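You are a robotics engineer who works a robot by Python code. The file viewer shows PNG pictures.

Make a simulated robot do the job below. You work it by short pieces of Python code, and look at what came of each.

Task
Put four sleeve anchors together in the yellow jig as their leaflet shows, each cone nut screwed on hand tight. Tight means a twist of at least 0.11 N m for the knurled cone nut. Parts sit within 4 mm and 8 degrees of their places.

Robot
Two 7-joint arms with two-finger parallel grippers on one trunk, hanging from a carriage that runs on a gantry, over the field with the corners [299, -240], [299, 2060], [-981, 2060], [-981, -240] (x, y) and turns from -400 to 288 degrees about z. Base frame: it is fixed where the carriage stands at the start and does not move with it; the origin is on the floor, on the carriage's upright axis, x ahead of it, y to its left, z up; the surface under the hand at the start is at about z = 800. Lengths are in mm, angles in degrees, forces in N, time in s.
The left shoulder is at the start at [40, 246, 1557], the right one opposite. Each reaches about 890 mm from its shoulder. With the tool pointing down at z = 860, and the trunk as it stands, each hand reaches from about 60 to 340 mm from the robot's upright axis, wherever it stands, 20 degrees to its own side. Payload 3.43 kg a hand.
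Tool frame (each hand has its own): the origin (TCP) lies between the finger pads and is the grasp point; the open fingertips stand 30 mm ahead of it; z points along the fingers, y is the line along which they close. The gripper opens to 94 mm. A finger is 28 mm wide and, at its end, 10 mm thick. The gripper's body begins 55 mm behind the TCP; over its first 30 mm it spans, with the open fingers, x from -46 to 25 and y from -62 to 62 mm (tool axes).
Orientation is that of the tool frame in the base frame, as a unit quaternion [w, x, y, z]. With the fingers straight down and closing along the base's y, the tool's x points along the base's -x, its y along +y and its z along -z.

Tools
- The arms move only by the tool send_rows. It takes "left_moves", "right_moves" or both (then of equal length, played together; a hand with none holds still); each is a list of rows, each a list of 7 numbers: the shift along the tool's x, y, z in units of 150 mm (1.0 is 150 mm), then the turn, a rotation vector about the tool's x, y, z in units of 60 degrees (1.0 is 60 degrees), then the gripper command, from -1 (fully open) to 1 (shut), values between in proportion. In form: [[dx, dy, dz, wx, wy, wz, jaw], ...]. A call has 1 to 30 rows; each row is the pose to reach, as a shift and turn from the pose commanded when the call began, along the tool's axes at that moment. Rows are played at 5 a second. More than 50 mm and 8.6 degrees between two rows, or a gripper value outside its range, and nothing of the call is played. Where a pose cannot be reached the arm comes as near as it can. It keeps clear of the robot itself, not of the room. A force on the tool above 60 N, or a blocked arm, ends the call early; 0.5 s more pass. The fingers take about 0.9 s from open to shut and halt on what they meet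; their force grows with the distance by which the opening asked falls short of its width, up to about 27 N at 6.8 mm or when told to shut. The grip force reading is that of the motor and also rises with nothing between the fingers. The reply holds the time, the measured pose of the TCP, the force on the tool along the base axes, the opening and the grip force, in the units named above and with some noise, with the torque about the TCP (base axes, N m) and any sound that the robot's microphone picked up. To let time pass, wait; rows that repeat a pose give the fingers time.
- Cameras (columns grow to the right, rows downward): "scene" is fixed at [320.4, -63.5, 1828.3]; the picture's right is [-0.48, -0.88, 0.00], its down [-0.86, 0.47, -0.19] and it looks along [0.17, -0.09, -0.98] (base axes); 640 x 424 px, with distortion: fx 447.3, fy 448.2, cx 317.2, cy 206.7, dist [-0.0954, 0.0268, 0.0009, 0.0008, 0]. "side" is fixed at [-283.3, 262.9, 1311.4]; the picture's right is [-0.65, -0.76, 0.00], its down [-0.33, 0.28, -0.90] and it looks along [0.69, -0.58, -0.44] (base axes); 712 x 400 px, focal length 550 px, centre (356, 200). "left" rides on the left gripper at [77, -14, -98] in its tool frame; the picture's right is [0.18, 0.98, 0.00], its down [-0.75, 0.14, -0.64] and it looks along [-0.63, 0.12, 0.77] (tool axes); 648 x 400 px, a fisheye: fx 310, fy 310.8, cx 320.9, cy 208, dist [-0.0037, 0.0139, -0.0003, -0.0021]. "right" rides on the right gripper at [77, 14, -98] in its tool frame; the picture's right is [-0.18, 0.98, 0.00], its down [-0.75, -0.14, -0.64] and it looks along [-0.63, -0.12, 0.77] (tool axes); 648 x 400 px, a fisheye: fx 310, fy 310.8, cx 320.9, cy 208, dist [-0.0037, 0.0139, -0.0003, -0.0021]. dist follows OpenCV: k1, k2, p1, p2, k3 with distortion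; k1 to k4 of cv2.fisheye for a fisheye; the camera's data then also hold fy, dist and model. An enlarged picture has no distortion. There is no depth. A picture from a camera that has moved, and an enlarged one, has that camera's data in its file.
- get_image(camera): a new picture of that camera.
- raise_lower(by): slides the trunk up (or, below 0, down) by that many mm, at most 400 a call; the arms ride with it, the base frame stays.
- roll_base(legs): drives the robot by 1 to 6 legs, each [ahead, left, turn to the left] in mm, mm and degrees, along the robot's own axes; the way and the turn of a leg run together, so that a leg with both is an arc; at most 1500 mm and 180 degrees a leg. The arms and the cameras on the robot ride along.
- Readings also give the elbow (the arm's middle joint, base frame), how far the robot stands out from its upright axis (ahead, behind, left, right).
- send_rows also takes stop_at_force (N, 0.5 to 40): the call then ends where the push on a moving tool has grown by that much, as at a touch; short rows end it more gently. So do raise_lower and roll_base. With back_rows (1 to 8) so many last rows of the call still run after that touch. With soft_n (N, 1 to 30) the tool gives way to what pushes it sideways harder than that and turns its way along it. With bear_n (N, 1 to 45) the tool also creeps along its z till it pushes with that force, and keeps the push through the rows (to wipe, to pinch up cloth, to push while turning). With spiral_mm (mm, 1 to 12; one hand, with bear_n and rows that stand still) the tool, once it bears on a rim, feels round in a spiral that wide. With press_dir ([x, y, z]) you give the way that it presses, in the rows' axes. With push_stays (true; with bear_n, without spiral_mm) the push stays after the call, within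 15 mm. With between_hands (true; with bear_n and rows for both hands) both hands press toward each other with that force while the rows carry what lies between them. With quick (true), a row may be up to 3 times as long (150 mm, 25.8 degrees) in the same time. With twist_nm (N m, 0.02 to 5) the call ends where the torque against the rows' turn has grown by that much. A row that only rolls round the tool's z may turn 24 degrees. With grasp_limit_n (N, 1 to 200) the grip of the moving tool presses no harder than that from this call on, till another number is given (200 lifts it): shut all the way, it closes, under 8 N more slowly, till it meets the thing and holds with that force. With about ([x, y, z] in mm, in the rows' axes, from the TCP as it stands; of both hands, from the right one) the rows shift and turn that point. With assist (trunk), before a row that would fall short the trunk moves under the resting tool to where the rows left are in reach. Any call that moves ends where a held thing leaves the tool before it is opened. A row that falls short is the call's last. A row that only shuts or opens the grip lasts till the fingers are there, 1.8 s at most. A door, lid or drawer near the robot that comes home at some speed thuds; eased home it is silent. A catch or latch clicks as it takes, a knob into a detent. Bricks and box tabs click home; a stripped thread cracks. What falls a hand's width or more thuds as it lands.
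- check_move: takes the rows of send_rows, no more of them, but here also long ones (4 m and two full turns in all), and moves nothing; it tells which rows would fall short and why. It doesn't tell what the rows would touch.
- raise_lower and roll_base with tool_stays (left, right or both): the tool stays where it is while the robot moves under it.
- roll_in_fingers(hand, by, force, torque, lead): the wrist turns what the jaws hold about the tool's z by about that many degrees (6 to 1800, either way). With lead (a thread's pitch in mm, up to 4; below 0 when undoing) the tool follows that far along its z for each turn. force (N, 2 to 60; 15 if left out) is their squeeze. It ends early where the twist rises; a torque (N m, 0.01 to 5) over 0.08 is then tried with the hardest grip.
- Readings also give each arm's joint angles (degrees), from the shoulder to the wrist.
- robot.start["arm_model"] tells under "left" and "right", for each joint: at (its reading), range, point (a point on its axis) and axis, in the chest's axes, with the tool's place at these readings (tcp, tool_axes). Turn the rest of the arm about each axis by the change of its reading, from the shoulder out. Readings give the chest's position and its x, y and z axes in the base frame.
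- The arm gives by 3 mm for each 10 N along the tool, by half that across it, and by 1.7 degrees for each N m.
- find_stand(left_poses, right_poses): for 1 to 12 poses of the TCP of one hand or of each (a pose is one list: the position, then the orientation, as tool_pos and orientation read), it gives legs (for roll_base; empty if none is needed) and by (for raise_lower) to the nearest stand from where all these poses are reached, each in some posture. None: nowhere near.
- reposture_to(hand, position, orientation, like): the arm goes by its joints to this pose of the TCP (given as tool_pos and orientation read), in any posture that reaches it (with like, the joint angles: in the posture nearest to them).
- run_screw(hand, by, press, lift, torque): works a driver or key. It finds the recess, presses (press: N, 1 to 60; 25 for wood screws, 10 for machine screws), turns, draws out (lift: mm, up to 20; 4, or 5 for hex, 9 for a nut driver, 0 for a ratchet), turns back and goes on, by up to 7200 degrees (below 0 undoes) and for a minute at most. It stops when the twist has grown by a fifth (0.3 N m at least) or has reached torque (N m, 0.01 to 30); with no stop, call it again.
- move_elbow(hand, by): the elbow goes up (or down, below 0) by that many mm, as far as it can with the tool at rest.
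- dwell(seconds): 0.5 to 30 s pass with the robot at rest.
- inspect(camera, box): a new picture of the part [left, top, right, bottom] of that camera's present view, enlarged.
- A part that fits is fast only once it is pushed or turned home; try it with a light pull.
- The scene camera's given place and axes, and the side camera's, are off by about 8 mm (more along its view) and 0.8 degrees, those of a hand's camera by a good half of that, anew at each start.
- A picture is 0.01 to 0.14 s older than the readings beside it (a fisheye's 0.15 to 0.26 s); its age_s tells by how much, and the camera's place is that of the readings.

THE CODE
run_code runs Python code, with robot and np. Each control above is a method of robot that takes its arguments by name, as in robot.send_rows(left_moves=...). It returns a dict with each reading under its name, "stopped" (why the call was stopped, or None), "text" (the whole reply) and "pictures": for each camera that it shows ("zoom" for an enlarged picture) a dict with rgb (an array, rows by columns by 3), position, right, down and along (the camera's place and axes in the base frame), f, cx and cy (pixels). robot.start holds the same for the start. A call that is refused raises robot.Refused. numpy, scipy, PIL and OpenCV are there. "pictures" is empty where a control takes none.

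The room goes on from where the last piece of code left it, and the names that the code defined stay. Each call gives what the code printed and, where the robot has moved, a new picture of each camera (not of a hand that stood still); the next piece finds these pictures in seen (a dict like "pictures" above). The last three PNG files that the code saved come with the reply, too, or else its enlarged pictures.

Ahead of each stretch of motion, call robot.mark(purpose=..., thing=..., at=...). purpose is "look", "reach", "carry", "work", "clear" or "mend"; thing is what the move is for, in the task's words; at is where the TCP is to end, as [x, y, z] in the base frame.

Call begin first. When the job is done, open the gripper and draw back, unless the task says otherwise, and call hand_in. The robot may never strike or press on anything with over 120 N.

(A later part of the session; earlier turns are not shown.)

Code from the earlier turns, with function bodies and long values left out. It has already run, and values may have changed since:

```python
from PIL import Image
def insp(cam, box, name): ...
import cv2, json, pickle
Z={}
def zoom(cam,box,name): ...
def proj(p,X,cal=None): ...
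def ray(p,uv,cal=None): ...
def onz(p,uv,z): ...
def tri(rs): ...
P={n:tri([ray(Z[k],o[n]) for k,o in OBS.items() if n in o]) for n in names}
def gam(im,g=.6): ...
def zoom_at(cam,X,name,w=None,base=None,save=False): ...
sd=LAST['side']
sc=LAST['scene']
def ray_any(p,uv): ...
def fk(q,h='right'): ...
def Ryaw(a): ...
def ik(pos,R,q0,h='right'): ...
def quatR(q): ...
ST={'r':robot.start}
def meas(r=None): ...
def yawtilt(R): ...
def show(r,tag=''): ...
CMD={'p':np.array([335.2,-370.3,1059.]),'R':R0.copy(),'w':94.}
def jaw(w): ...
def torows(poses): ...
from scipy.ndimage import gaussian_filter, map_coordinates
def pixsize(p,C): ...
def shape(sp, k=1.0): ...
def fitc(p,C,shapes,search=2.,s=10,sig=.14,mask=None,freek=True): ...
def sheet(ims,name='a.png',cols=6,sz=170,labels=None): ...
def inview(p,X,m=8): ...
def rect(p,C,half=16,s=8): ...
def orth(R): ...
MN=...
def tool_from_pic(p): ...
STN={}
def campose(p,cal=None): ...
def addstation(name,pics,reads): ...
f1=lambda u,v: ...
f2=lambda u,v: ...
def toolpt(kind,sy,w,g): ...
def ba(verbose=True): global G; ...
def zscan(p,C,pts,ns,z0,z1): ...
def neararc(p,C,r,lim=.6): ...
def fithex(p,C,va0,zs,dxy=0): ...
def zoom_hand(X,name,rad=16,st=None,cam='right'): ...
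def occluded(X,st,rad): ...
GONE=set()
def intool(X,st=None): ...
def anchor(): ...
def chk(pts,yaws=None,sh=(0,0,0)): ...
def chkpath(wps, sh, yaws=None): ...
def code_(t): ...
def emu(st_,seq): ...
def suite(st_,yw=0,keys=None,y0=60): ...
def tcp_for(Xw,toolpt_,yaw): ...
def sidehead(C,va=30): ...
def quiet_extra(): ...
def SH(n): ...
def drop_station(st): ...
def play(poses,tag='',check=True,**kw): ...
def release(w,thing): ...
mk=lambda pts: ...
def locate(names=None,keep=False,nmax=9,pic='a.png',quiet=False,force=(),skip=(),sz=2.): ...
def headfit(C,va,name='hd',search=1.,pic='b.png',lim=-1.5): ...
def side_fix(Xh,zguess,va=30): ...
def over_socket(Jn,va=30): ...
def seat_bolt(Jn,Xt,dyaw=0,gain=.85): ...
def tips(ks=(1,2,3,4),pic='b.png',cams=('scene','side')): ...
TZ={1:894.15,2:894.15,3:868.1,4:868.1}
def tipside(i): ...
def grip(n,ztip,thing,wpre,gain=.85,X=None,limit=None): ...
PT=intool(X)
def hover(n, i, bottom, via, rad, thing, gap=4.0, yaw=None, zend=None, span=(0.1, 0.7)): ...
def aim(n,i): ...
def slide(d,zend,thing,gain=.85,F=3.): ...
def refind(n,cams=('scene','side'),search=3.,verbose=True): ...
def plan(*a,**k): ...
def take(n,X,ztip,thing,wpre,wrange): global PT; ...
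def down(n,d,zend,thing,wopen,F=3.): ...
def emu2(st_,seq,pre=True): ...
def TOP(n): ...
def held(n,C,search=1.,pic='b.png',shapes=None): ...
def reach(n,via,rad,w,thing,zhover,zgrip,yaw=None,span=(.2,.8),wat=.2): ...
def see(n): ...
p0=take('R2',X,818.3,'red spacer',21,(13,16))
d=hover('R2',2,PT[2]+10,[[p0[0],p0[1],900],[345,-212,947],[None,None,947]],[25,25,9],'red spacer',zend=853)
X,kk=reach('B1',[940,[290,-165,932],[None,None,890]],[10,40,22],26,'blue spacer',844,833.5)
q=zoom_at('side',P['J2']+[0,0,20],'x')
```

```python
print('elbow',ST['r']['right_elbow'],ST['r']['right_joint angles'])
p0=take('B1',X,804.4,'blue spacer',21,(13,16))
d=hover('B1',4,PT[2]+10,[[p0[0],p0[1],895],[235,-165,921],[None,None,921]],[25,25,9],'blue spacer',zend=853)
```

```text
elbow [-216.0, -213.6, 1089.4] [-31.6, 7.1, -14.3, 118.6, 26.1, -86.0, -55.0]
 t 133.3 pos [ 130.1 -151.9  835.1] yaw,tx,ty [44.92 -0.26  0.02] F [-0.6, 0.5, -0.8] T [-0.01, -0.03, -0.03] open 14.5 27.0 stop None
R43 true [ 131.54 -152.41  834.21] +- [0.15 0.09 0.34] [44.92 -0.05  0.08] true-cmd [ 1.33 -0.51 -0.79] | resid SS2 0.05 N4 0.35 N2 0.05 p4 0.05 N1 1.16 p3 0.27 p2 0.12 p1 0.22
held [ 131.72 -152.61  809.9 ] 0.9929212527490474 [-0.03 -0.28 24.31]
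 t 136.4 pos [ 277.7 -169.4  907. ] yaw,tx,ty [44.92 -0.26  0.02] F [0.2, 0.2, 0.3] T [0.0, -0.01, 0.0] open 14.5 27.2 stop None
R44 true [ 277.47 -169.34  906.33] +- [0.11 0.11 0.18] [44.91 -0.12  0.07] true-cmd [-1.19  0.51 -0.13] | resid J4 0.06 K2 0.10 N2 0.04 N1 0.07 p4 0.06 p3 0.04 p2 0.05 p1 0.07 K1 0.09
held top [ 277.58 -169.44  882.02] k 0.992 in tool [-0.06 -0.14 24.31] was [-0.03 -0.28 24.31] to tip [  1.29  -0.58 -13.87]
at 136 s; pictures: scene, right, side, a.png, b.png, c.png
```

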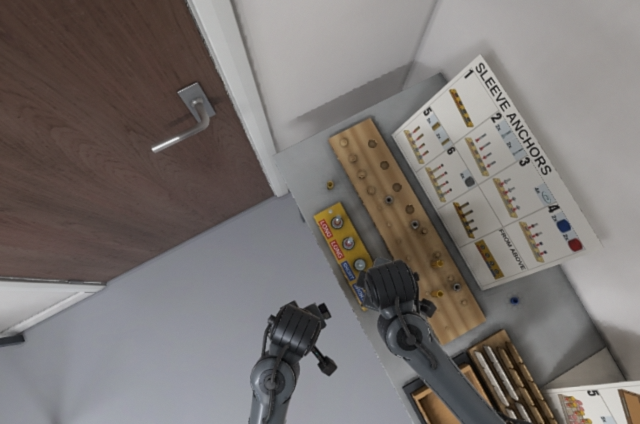

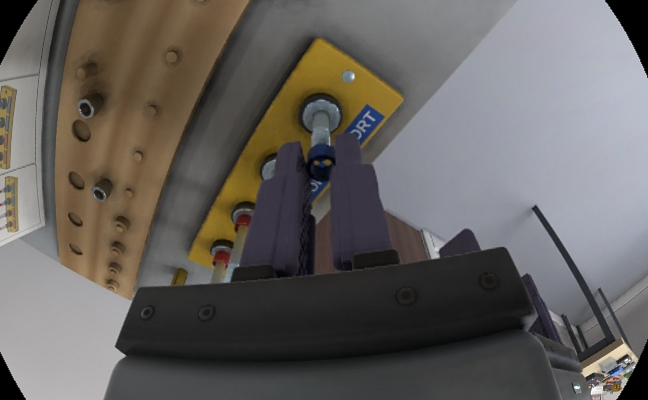

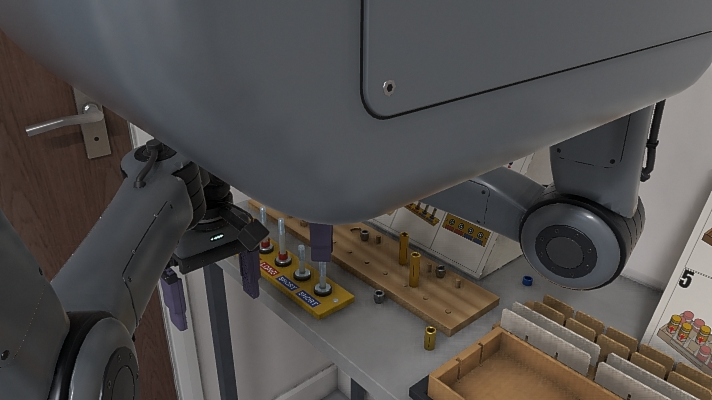

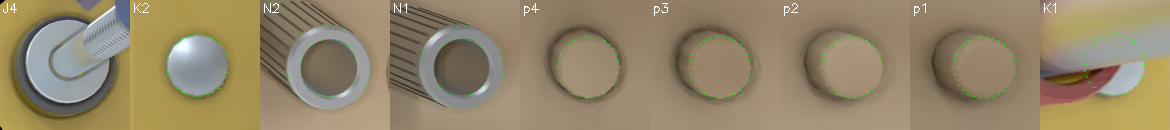

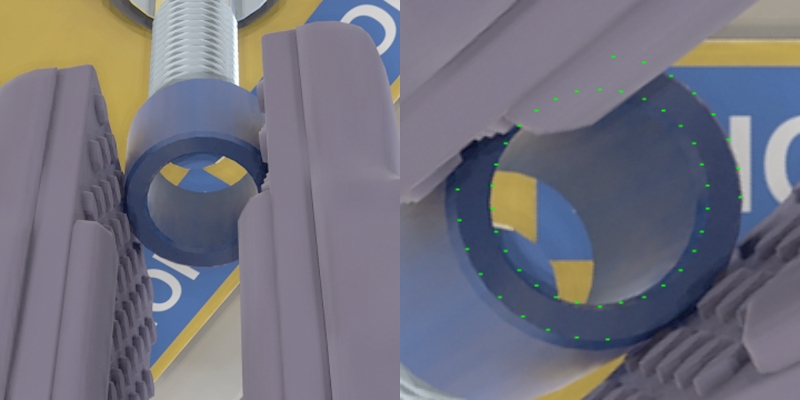

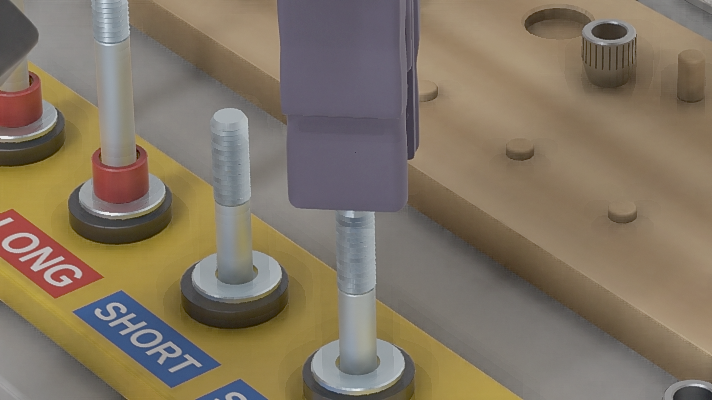

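```python
r=slide(d,819.6+PT[2]+10,'blue spacer',gain=.95);assert meas()[0][2]<857
release(26,'blue spacer');GONE.add('J4')
zoom('side',[470,170,712,370],'a');zoom('scene',[440,260,640,424],'b')
refind('B2')
Image.fromarray(gam(Z['a']['rgb'])).save('a.png');Image.fromarray(gam(Z['b']['rgb'])).save('b.png')
```

```text
t 139.6 pos [ 278.6 -171.3  856.1] yaw,tx,ty [44.92 -0.19  0.17] F [-0.4, -0.3, 0.3] T [-0.01, -0.03, 0.02] open 14.5 27.0 stop None
 t 140.3 pos [ 278.6 -171.3  856.1] yaw,tx,ty [44.92 -0.19  0.17] F [0.3, 1.2, -0.5] T [0.01, 0.01, 0.01] open 26.4 0.1 stop None
refind B2 [array([ 0.15, -0.18]), array([0.04, 3.06])]
at 140 s; pictures: scene, right, side, a.png, b.png
```

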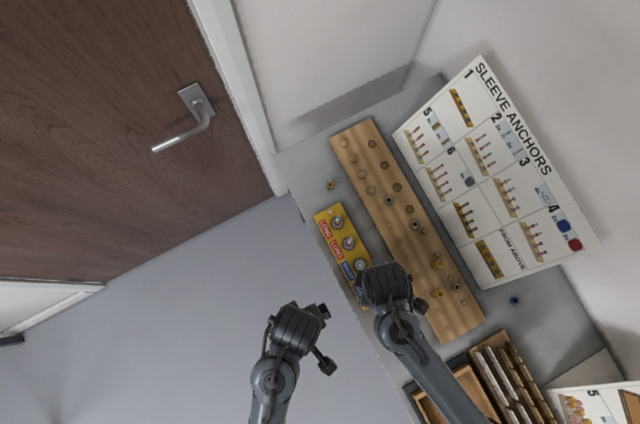

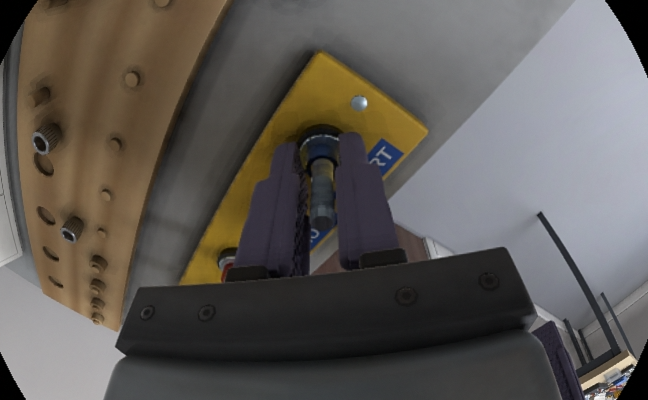

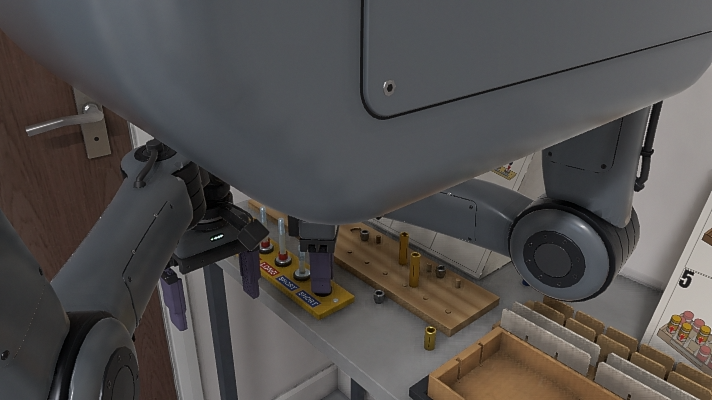

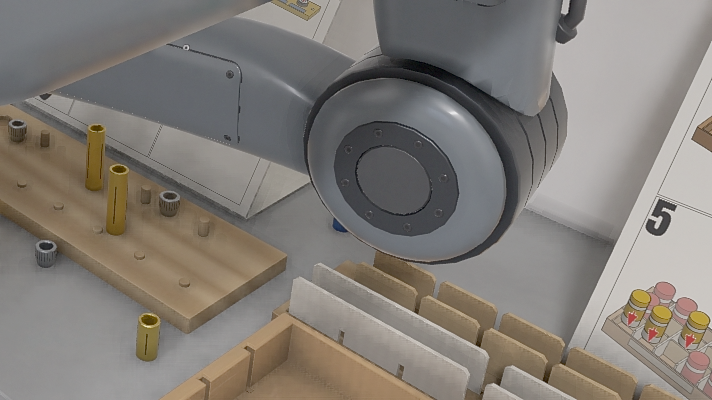

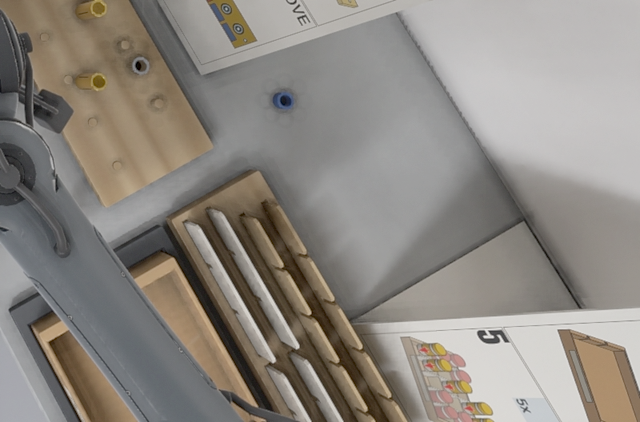

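```python
def plane(p,a,b):
    c,d1=ray(p,a);_,d2=ray(p,b);n=np.cross(d1,d2);return n/np.linalg.norm(n),c
def line3(pl1,pl2,zs):
    return [np.linalg.solve(np.array([pl1[0],pl2[0],[0,0,1]]),[pl1[0]@pl1[1],pl2[0]@pl2[1],z]) for z in zs]
print('leaflet 2 edge',line3(plane(Z['b'],(358,322),(638,308)),plane(Z['a'],(570,343),(711,50)),(830,950,1060)))
print('leaflet 1 edge',line3(plane(sc,(481,290),(604,248)) if 0 else plane(Z['b'],(203,74),(420,2)),plane(sd,(479.5,280),(555,105)),(800,900,1000,1060)))
print('divider tops',tri([ray(Z['a'],(320,264)),ray(Z['b'],(214,209))]),tri([ray(Z['a'],(299,278)),ray(Z['b'],(191,222))]))
print('box corner',tri([ray(Z['a'],(287,313)),ray(Z['b'],(161,252))]))
st=locate(sz=.8,pic=None);anchor();p0=CMD['p'].copy();B=P['B2']
ps=plan([[p0[0],p0[1],918],[92,-300,925],[92,B[1],885],[92,B[1],844]],yaw=0,rad=[10,60,25],span=(.12,.6))
print(len(ps),robot.check_move(right_moves=torows(ps))['text'])
for a in ps: print(a[0],round(yawtilt(a[1])[0]))
```

```text
leaflet 2 edge [array([ -98.37, -409.14,  830.  ]), array([ -99.45, -477.69,  950.  ]), array([-100.44, -540.52, 1060.  ])]
leaflet 1 edge [array([ 150.54, -391.79,  800.  ]), array([ 151.21, -448.84,  900.  ]), array([ 151.89, -505.89, 1000.  ]), array([ 152.29, -540.12, 1060.  ])]
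divider tops [  49.55 -329.49  842.46] [  49.75 -305.6   842.13]
box corner [  37.25 -271.83  836.73]
R45 true [ 279.05 -169.92  854.57] +- [0.16 0.11 0.19] [44.92 -0.15  0.14] true-cmd [-0.83  0.48  0.65] | resid K2 0.09 N2 0.10 p4 0.06 N1 0.05 p3 0.04 p2 0.05 p1 0.11
21 every row is in reach
[ 279.05 -169.92  862.24] 45
[ 279.05 -169.92  880.87] 45
[ 278.9  -170.02  910.46] 45
[ 252.8  -188.17  918.98] 38
[ 223.37 -208.64  920.08] 30
[ 193.93 -229.12  921.19] 23
[ 164.49 -249.59  922.29] 16
[ 135.18 -270.24  923.31] 9
[ 110.46 -295.97  921.87] 1
[  95.72 -327.98  916.41] 0
[  92.   -362.47  907.73] 0
[  92.   -397.04  898.17] 0
[  92.   -426.49  889.57] 0
[  92.   -442.3   873.74] 0
[  92.   -444.66  858.68] 0
[  92.   -444.66  851.01] 0
[  92.   -444.66  847.02] 0
[  92.   -444.66  845.03] 0
[  92.   -444.66  844.23] 0
[  92.   -444.66  844.03] 0
[  92.   -444.66  844.  ] 0
at 140 s; pictures: scene, side, 1127_zoom.png, 1128_zoom.png, 1129_zoom.png
```

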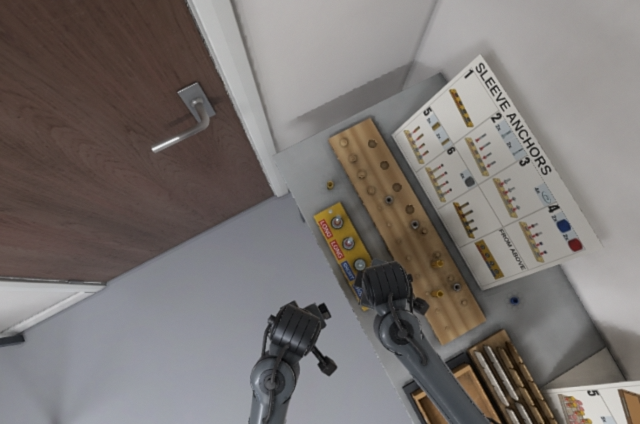

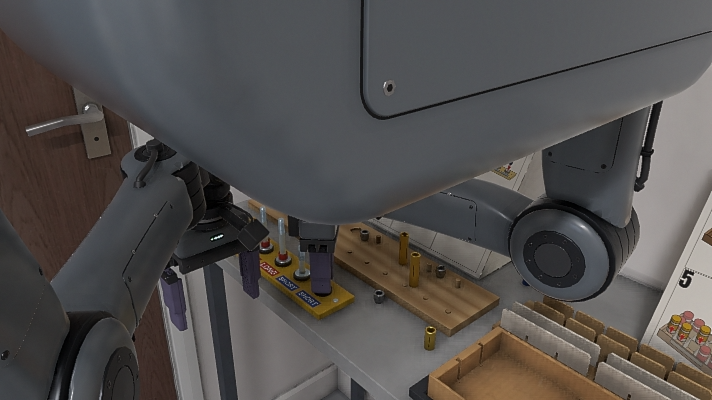

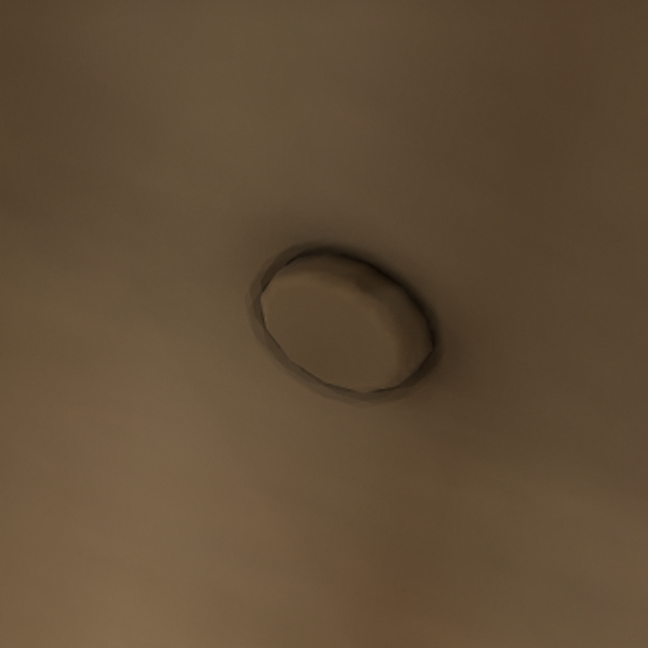

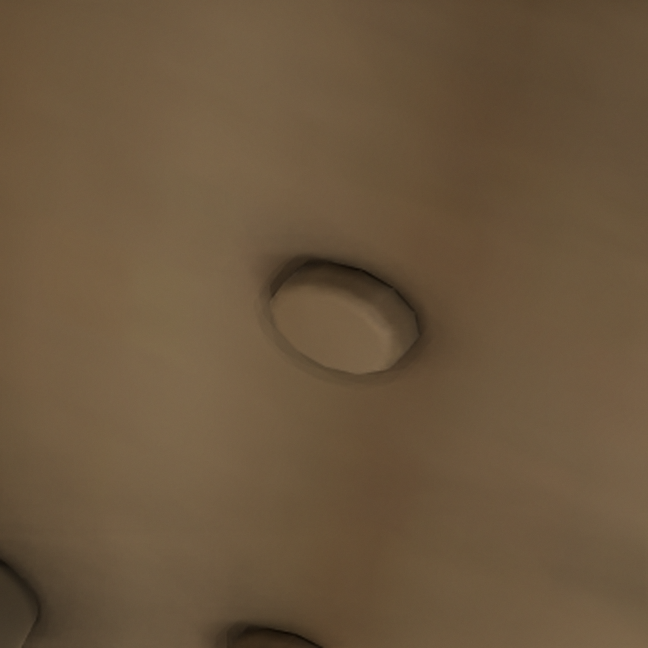

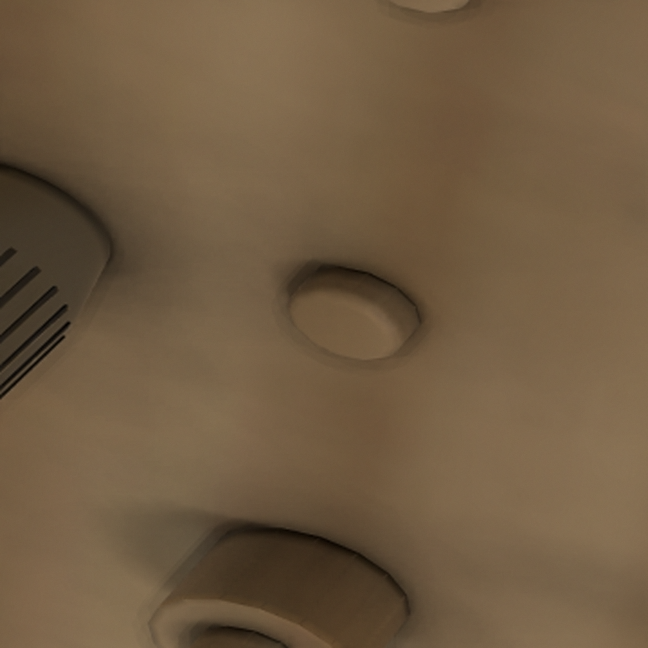

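```python
robot.mark(purpose='reach',thing='blue spacer',at=[92,B[1],834])
r=play(ps);print(r['right_elbow'])
X,kk=see('B2')
```

```text
t 144.6 pos [  90.1 -445.1  845. ] yaw,tx,ty [-0.   -0.11 -0.23] F [0.0, 0.4, -0.5] T [0.01, 0.01, 0.01] open 26.4 0.1 stop None
[-97.6, -159.0, 1054.7]
R46 true [  90.17 -445.39  845.27] +- [0.41 0.41 0.36] [ 0.02 -0.07 -0.18] true-cmd [-1.83 -0.73  1.27] | resid N4 0.04 K2 0.76
B2 seen [  94.6  -445.88  809.88] k 1.004 vs map [-0.7  -1.23] in tool [-4.32 -0.46 35.4 ]
at 145 s; pictures: scene, right, side, a.png, b.png
```

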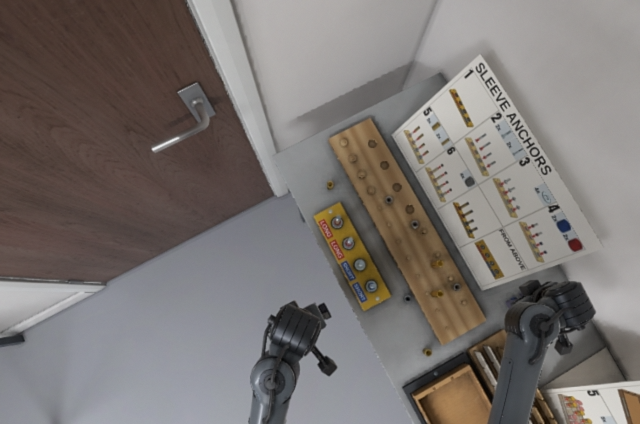

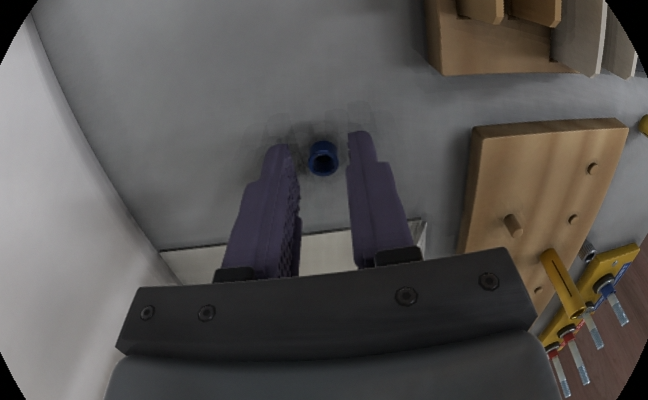

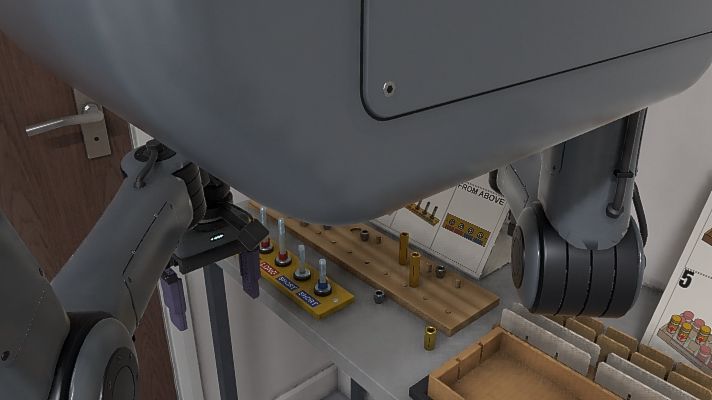

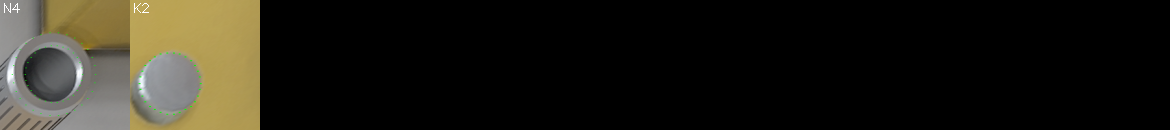

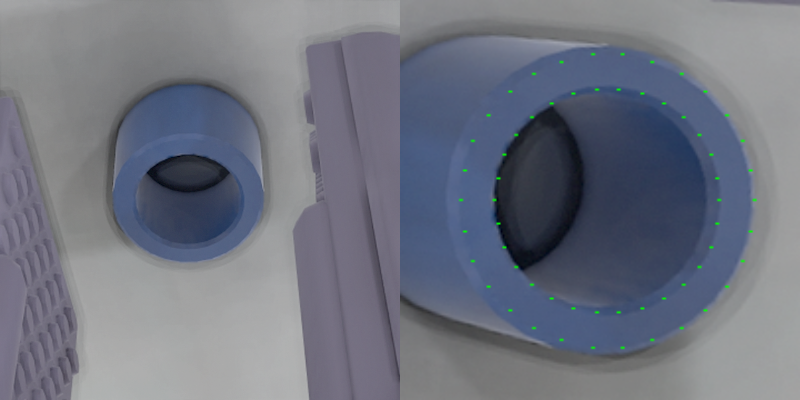

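```python
tips((1,2,3,4),pic='t.png')
r=grip('B2',803.8,'blue spacer',21,X=X-[2,0,0])
st=locate(sz=.8,pic=None);Xh,kk=held('B2',X,pic='b0.png');PT=intool(Xh);print('held',Xh,kk,PT)
assert 13<r['right_opening']<16 and abs(PT[1])<1
anchor();p0=CMD['p'].copy()
d=hover('B2',3,PT[2]+10,[[p0[0],p0[1],885],[p0[0],-310,925],[290,-190,923],[None,None,921]],[25,50,25,9],'blue spacer',zend=853,span=(.38,.9))
```

```text
T1 [ 440.96 -170.45  894.11] gap 0.01 from socket [-0.04 -0.4 ]
T2 [ 386.85 -170.48  894.13] gap 0.08 from socket [-0.24 -0.38]
T3 [ 332.41 -169.38  868.79] gap 1.36 from socket [-0.76  0.81]
T4 [ 278.95 -170.28  868.18] gap 0.02 from socket [-0.3  0. ]
 t 146.2 pos [  93.4 -444.8  833. ] yaw,tx,ty [ 0.11 -0.11 -0.34] F [-0.4, -0.2, 0.3] T [-0.01, 0.01, 0.01] open 14.7 26.9 stop None
R47 true [  93.91 -444.88  833.4 ] +- [0.45 0.43 0.36] [ 0.06 -0.03 -0.31] true-cmd [-0.15  0.2   0.2 ] | resid N4 0.03 K2 0.19
held [  95.21 -445.28  809.88] 0.9936373781334057 [-1.17 -0.39 23.53]
 t 150.7 pos [ 331.3 -169.2  906.6] yaw,tx,ty [44.77 -0.15  0.06] F [0.0, -0.3, -0.7] T [0.04, -0.03, -0.01] open 14.7 27.2 stop None
R48 true [ 332.19 -169.76  906.02] +- [0.09 0.11 0.13] [44.84 -0.21  0.14] true-cmd [ 0.89  0.16 -0.3 ] | resid J3 0.07 N2 0.06 N1 0.04 K2 0.08 SS1 0.04 p3 0.02 p2 0.06 p1 0.04 K1 0.06
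held top [ 333.22 -169.23  882.48] k 0.994 in tool [-1.2  -0.33 23.53] was [-1.17 -0.39 23.53] to tip [ -0.82  -0.14 -13.69]
at 151 s; pictures: scene, right, side, a.png, b.png, c.png
```

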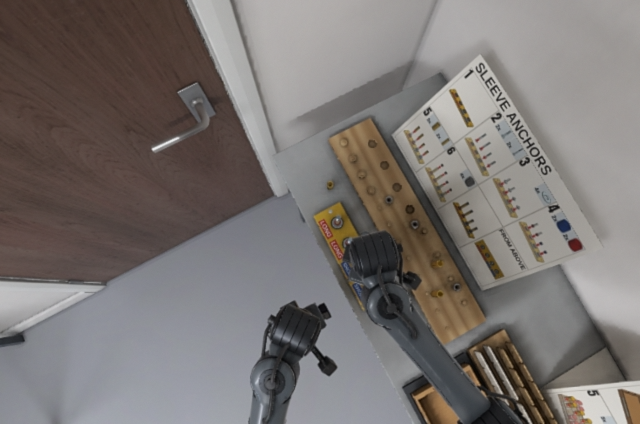

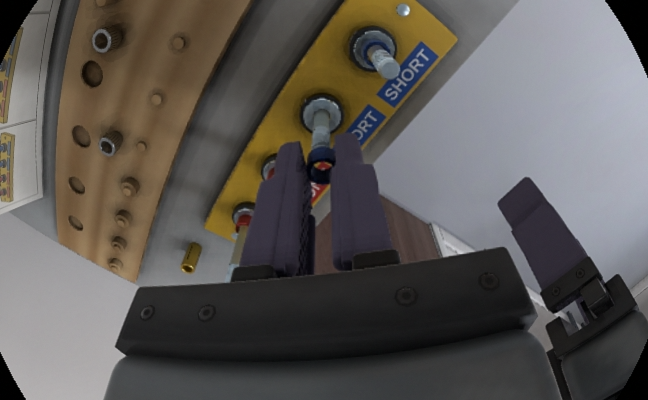

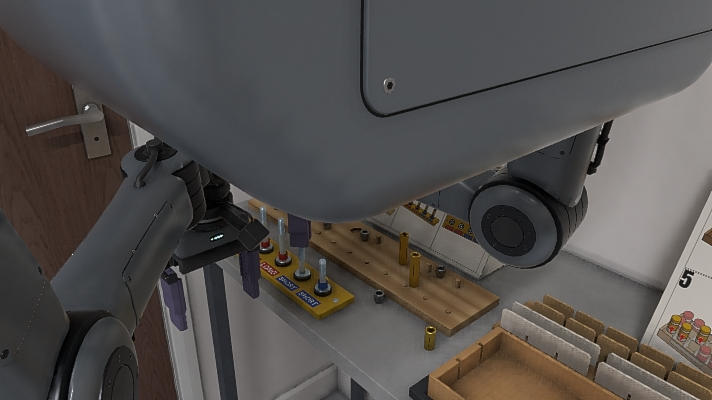

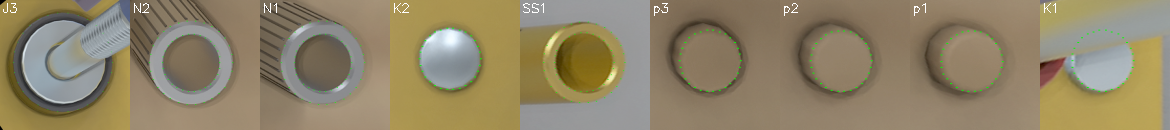

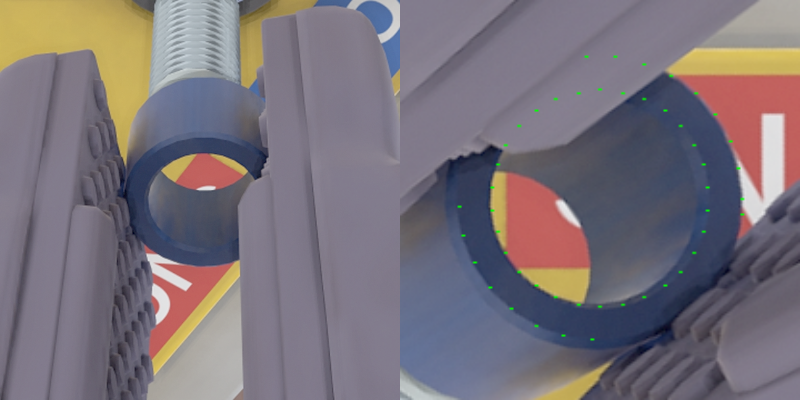

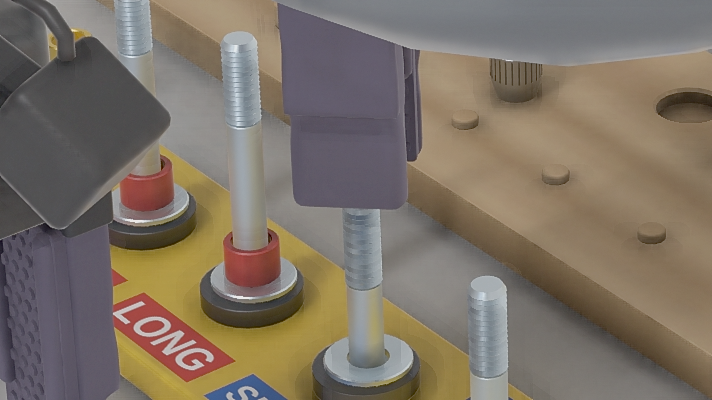

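```python
def vrect(p,C,z0,z1,half=10,s=12):
    c=campose(p)[0];d=np.array(C[:2])-c[:2];d/=np.linalg.norm(d);n=np.array([d[1],-d[0],0])
    a=(np.arange(int(2*half*s))+.5)/s-half;z=z1-(np.arange(int((z1-z0)*s))+.5)/s
    X=np.array([C[0],C[1],0])+a[None,:,None]*n+z[:,None,None]*np.array([0,0,1.])
    uv=(proj(p,X)-.5).astype(np.float32);return cv2.remap(p['rgb'],uv[...,0],uv[...,1],cv2.INTER_CUBIC),n,a
def axisfit(p,C,z0,z1,r=5.,half=11):
    im,n,a=vrect(p,C,z0,z1,half);f=(im/255.)**.6
    g=np.sqrt(np.sqrt((gaussian_filter(f,(2,1.,0),order=(0,1,0))**2).sum(2))).mean(0)
    best=max((np.interp(o-rr,a,g)+np.interp(o+rr,a,g),o,rr) for o in np.arange(-2.5,2.5,.03) for rr in np.arange(r-.2,r+.21,.04))
    vis=gam(im).copy()
    for e in(best[1]-best[2],best[1]+best[2]): vis[::6,int((e+half)*12)]=(0,255,0)
    return best[1],best[2],n,vis
P['T3']=np.array([333.07,-170.63,868.12])
st=ST['st'];qs=zoom_at('side',[333,-170.6,850],'x');qh=zoom_hand([333,-170.6,845],'y',22,st)
o1=axisfit(qs,P['T3'],835,858);o2=axisfit(qh,P['T3'],835,858);print(o1[:3],o2[:3])
Image.fromarray(np.hstack([o1[3],o2[3]])).save('b.png')
```

```text
(np.float64(0.0799999999999832), np.float64(4.88), array([-0.57, -0.82,  0.  ])) (np.float64(-0.10000000000001563), np.float64(4.92), array([ 0.55, -0.84,  0.  ]))
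at 151 s; pictures: b.png
```

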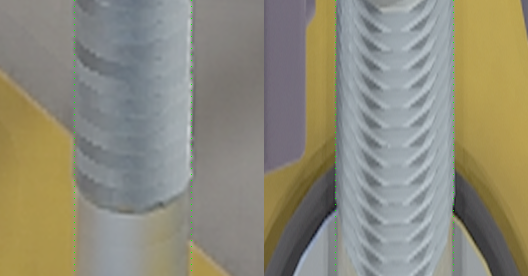

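```python
refind('SS1',cams=('scene',))
d=np.array([-.28,-1.38,0])
r=slide(d,819.7+PT[2]+10,'blue spacer',gain=.95);assert meas()[0][2]<857
release(26,'blue spacer');GONE.add('J3')
X,kk=reach('SS1',[914,[358,-232,914],[470,-232,905],[None,None,885]],[10,30,35,14],26,'short sleeve',863,840)
q=zoom_at('side',P['J3']+[0,0,20],'x');Image.fromarray(gam(q['rgb'])).save('c.png')
```

```text
refind SS1 [array([-0.02,  0.04])]
 t 153.2 pos [ 331.5 -171.   877.3] yaw,tx,ty [44.77 -0.3   0.12] F [0.3, -0.2, 0.9] T [-0.01, -0.01, -0.01] open 14.7 26.9 stop stopped in row 10 (right hand): the force on the tool changed by as much as was asked; the commanded pose now lies on the row's line, as far along as the tool got
   !! ["stopped in row 10 (right hand): the force on the tool changed by as much as was asked; the commanded pose now lies on the row's line, as far along as the tool got"]
Traceback (most recent call last):
  File "code79", line 4, in <module>
    r=slide(d,819.7+PT[2]+10,'blue spacer',gain=.95);assert meas()[0][2]<857
                                                            ^^^^^^^^^^^^^^^^
AssertionError
at 153 s; pictures: scene, right, side, 1170_zoom.png
```

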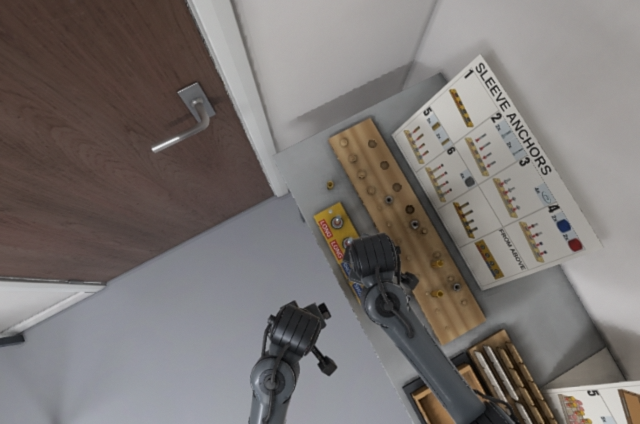

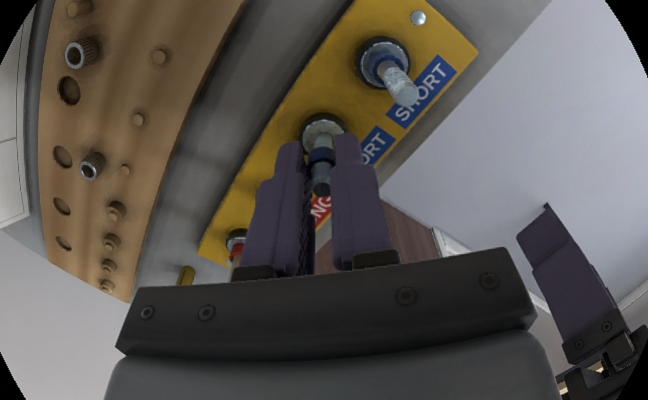

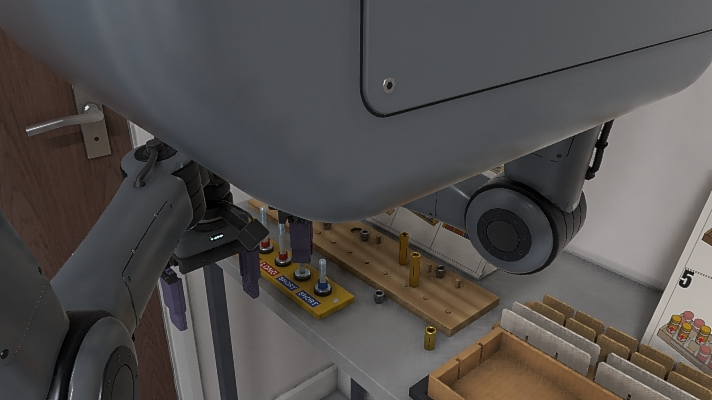

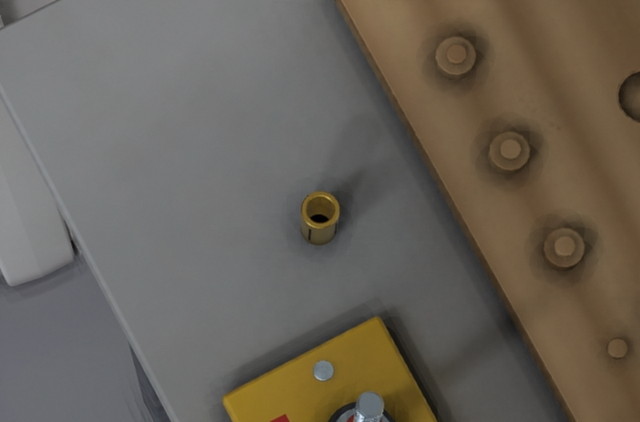

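```python
st=locate(sz=.8,pic=None);p,R=STN[st];X,kk=held('B2',p+R@PT);print(X,kk,intool(X),P['T3']-X)
q=zoom_hand(P['T3'],'y',14,st);Xt,kk,vis=fitc(q,P['T3'],[3.95],search=1.5,freek=False);print('tip',Xt)
q2=zoom_at('side',P['J3']+[0,0,20],'x');Image.fromarray(np.hstack([gam(q2['rgb']),cv2.resize(vis,(400,400))])).save('c.png')
```

```text
R49 true [ 331.09 -171.71  876.6 ] +- [0.15 0.11 0.17] [44.82 -0.28  0.17] true-cmd [-0.41 -0.71 -0.7 ] | resid N2 0.07 K2 0.09 N1 0.04 p3 0.08 p2 0.04 p1 0.05
[ 333.77 -172.6   853.07] 0.9713847594951289 [-1.4  -2.49 23.53] [-0.7   1.97 15.05]
tip [ 331.48 -171.58  868.12]
at 153 s; pictures: b.png, c.png
```

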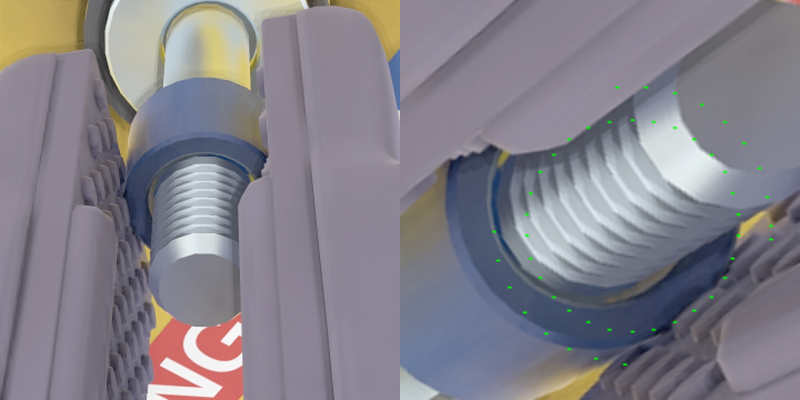

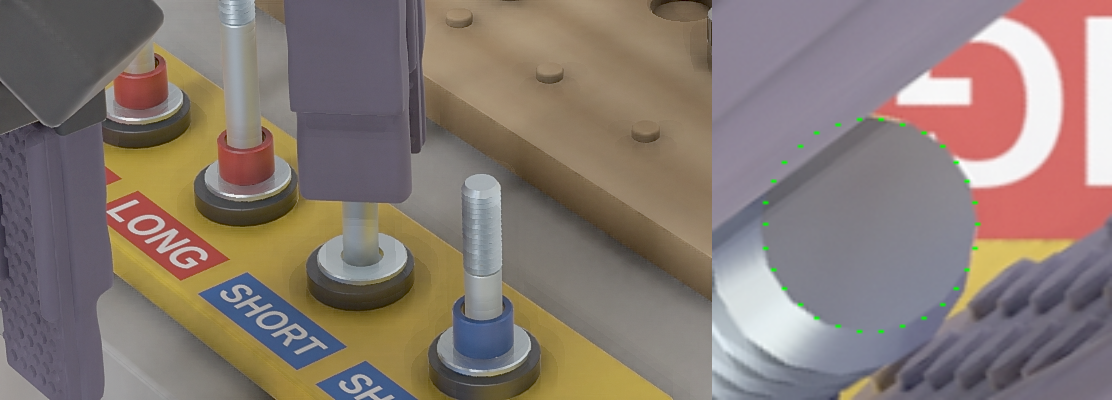

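```python
anchor()
r=slide(np.array([.85,.5,0]),819.7+PT[2]+10,'blue spacer',gain=1.,F=4);assert meas()[0][2]<857
release(26,'blue spacer');GONE.add('J3')
X,kk=reach('SS1',[914,[358,-232,914],[470,-232,905],[None,None,885]],[10,30,35,14],26,'short sleeve',863,840)
q=zoom_at('side',P['J3']+[0,0,20],'x');Image.fromarray(gam(q['rgb'])).save('c.png')
```

```text
t 155.2 pos [ 331.8 -171.   853.7] yaw,tx,ty [44.77 -0.3   0.12] F [-0.9, -0.6, 0.1] T [0.01, 0.0, -0.01] open 14.7 27.5 stop None
 t 155.9 pos [ 331.8 -171.   853.6] yaw,tx,ty [44.77 -0.3   0.12] F [-0.6, -1.0, -0.3] T [0.01, -0.01, -0.02] open 26.4 0.2 stop None
 t 159.5 pos [ 525.2 -196.   863.7] yaw,tx,ty [44.77 -0.3   0.12] F [-0.2, 0.3, -0.4] T [0.01, 0.01, 0.0] open 26.4 0.0 stop None
R50 true [ 525.54 -195.75  863.41] +- [0.21 0.44 0.96] [44.8  -0.22  0.13] true-cmd [-0.29  1.17  0.41] | resid K1 0.04
SS1 seen [ 526.03 -196.62  828.8 ] k 0.994 vs map [0.2 0.3] in tool [ 0.11 -0.92 34.61]
at 159 s; pictures: scene, right, side, a.png, b.png, c.png
```

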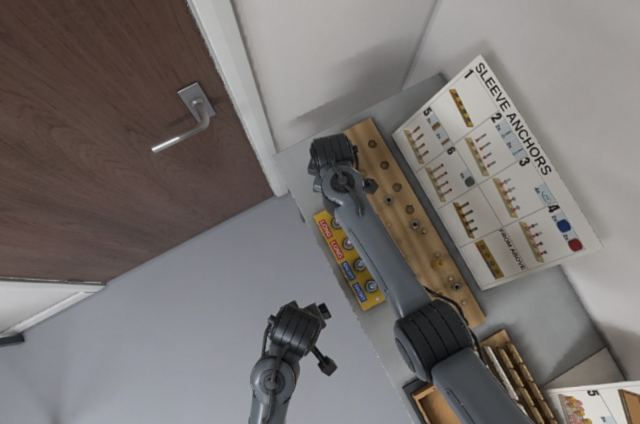

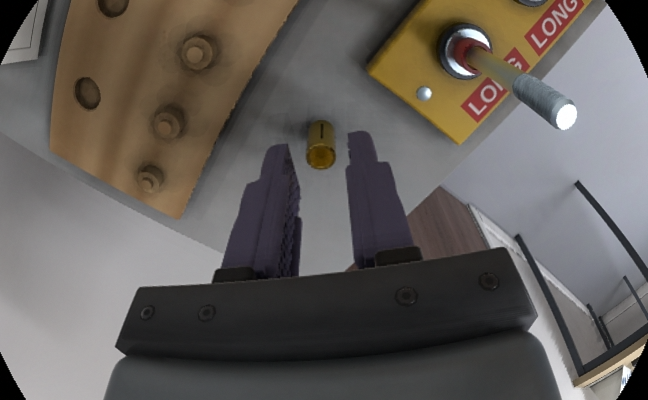

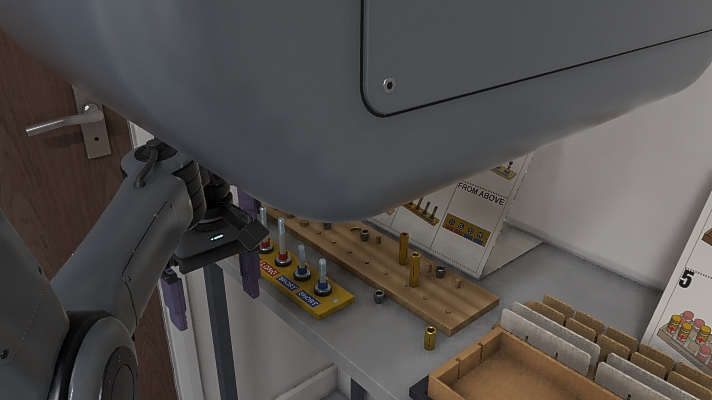

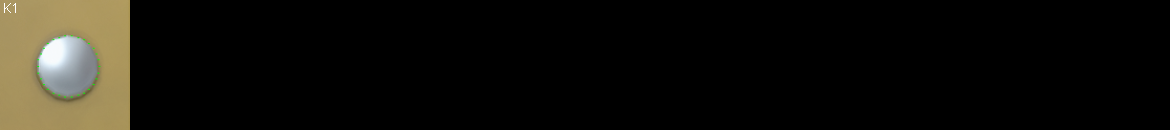

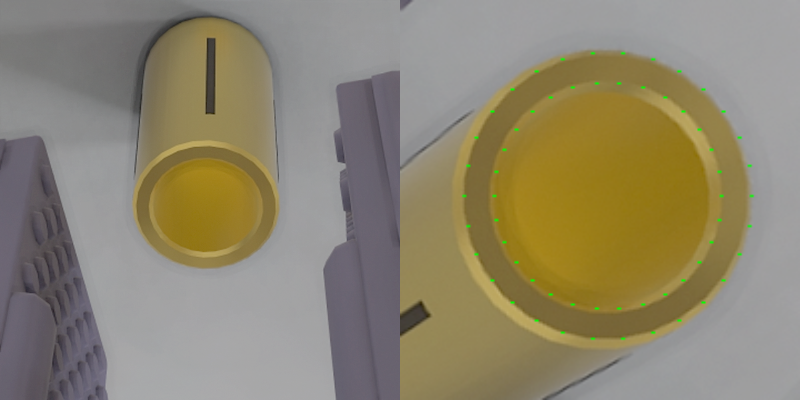

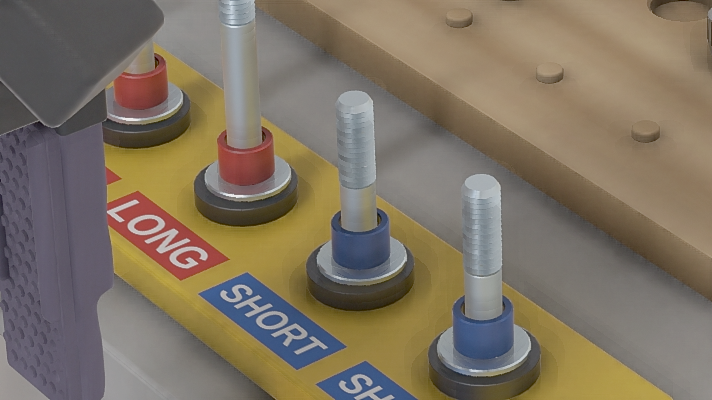

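```python
def tips(ks=(1,2,3,4),pic='t.png',cams=('scene','side')):
    ims=[];lb=[]
    for i in ks:
        C=np.array([*P['J%d'%i][:2],TZ[i]]);rs=[]
        for cam in cams:
            q=zoom_at(cam,C,'tip')
            X,kk,vis=fitc(q,C-[0,0,.5*(cam=='scene')],[3.95,5.] if cam=='scene' else [3.95],search=1.,freek=False,sig=.12);rs.append(ray(q,proj(q,X)));ims.append(vis);lb.append('%s T%d'%(cam,i))
        Xt=tri(rs);c,d=rs[0];gap=np.linalg.norm(np.cross(Xt-c,d))*2;ok=gap<.3 and abs(Xt[2]-TZ[i])<.3
        print('T%d'%i,Xt,'gap %.2f'%gap,'change',Xt[:2]-P['T%d'%i][:2],'' if ok else 'REJECTED')
        if ok: P['T%d'%i]=Xt
    sheet(ims,pic,cols=8,sz=150,labels=lb)
tips((3,4));print('side only',tipside(3)-P['T3'])
for j in '1234': GONE.discard('J'+j)
_occ=occluded
def occluded(X,st,rad):
    if rad>14:
        d=STN[st][0]+STN[st][1]@MN['right'][0]-np.array(X)
        if d[2]/np.linalg.norm(d)<.72: return True
    return _occ(X,st,rad)
def grip(n,ztip,thing,wpre,gain=.9,X=None):
    X=P[n] if X is None else X
    p,R=STN[ST['st']];d=(X-p)*gain
    zt=np.clip(p[2]-CMD['p'][2],-1.2,.6)
    tgt=np.array([CMD['p'][0]+d[0],CMD['p'][1]+d[1],ztip+30-zt])
    robot.mark(purpose='reach',thing=thing,at=list(tgt))
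    ps=plan([tgt],acc=6)
    ps=[(a,b,CMD['w']) for a,b,c in ps]+[(ps[-1][0],ps[-1][1],0.)]
    r=play(ps);GONE.add(n)
    return r
p0=take('SS1',X,810.,'short sleeve',21,(12.5,15.5))
d=hover('SS1',3,PT[2]+29,[[p0[0],p0[1],890],[470,-235,915],[352,-232,927],[None,None,927]],[25,35,30,9],'short sleeve',zend=869)
```

```text
T3 [ 332.95 -170.35  868.14] gap 0.13 change [-0.12  0.28] 
T4 [ 279.01 -170.25  868.14] gap 0.13 change [0.07 0.03] 
side only [ 0.03 -0.1  -0.04]
 t 161.2 pos [ 525.3 -198.4  840.8] yaw,tx,ty [44.77 -0.3   0.12] F [0.2, 0.0, -0.1] T [-0.01, 0.01, -0.01] open 13.5 27.4 stop None
R51 true [ 526.53 -197.75  840.42] +- [0.11 0.22 0.33] [44.78 -0.27  0.18] true-cmd [ 0.26 -0.04  0.83] | resid J1 0.05 K1 0.19
held [ 526.66 -197.22  828.8 ] 0.9937245942397264 [-0.53  0.3  11.62]
 t 164.7 pos [ 331.8 -171.4  913.4] yaw,tx,ty [44.77 -0.3   0.12] F [-0.1, -0.6, -0.6] T [0.03, -0.01, -0.01] open 13.5 27.0 stop None
R52 true [ 332.96 -170.76  912.51] +- [0.1  0.11 0.14] [44.78 -0.26  0.19] true-cmd [ 0.17  0.17 -0.24] | resid J3 0.03 J4 0.06 N2 0.03 N1 0.04 K2 0.15 p3 0.02 p2 0.04 p1 0.05
held top [ 333.55 -170.71  900.89] k 0.998 in tool [-0.52 -0.37 11.62] was [-0.53  0.3  11.62] to tip [ -0.6    0.37 -32.76]
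at 165 s; pictures: scene, right, side, a.png, b.png, c.png
```

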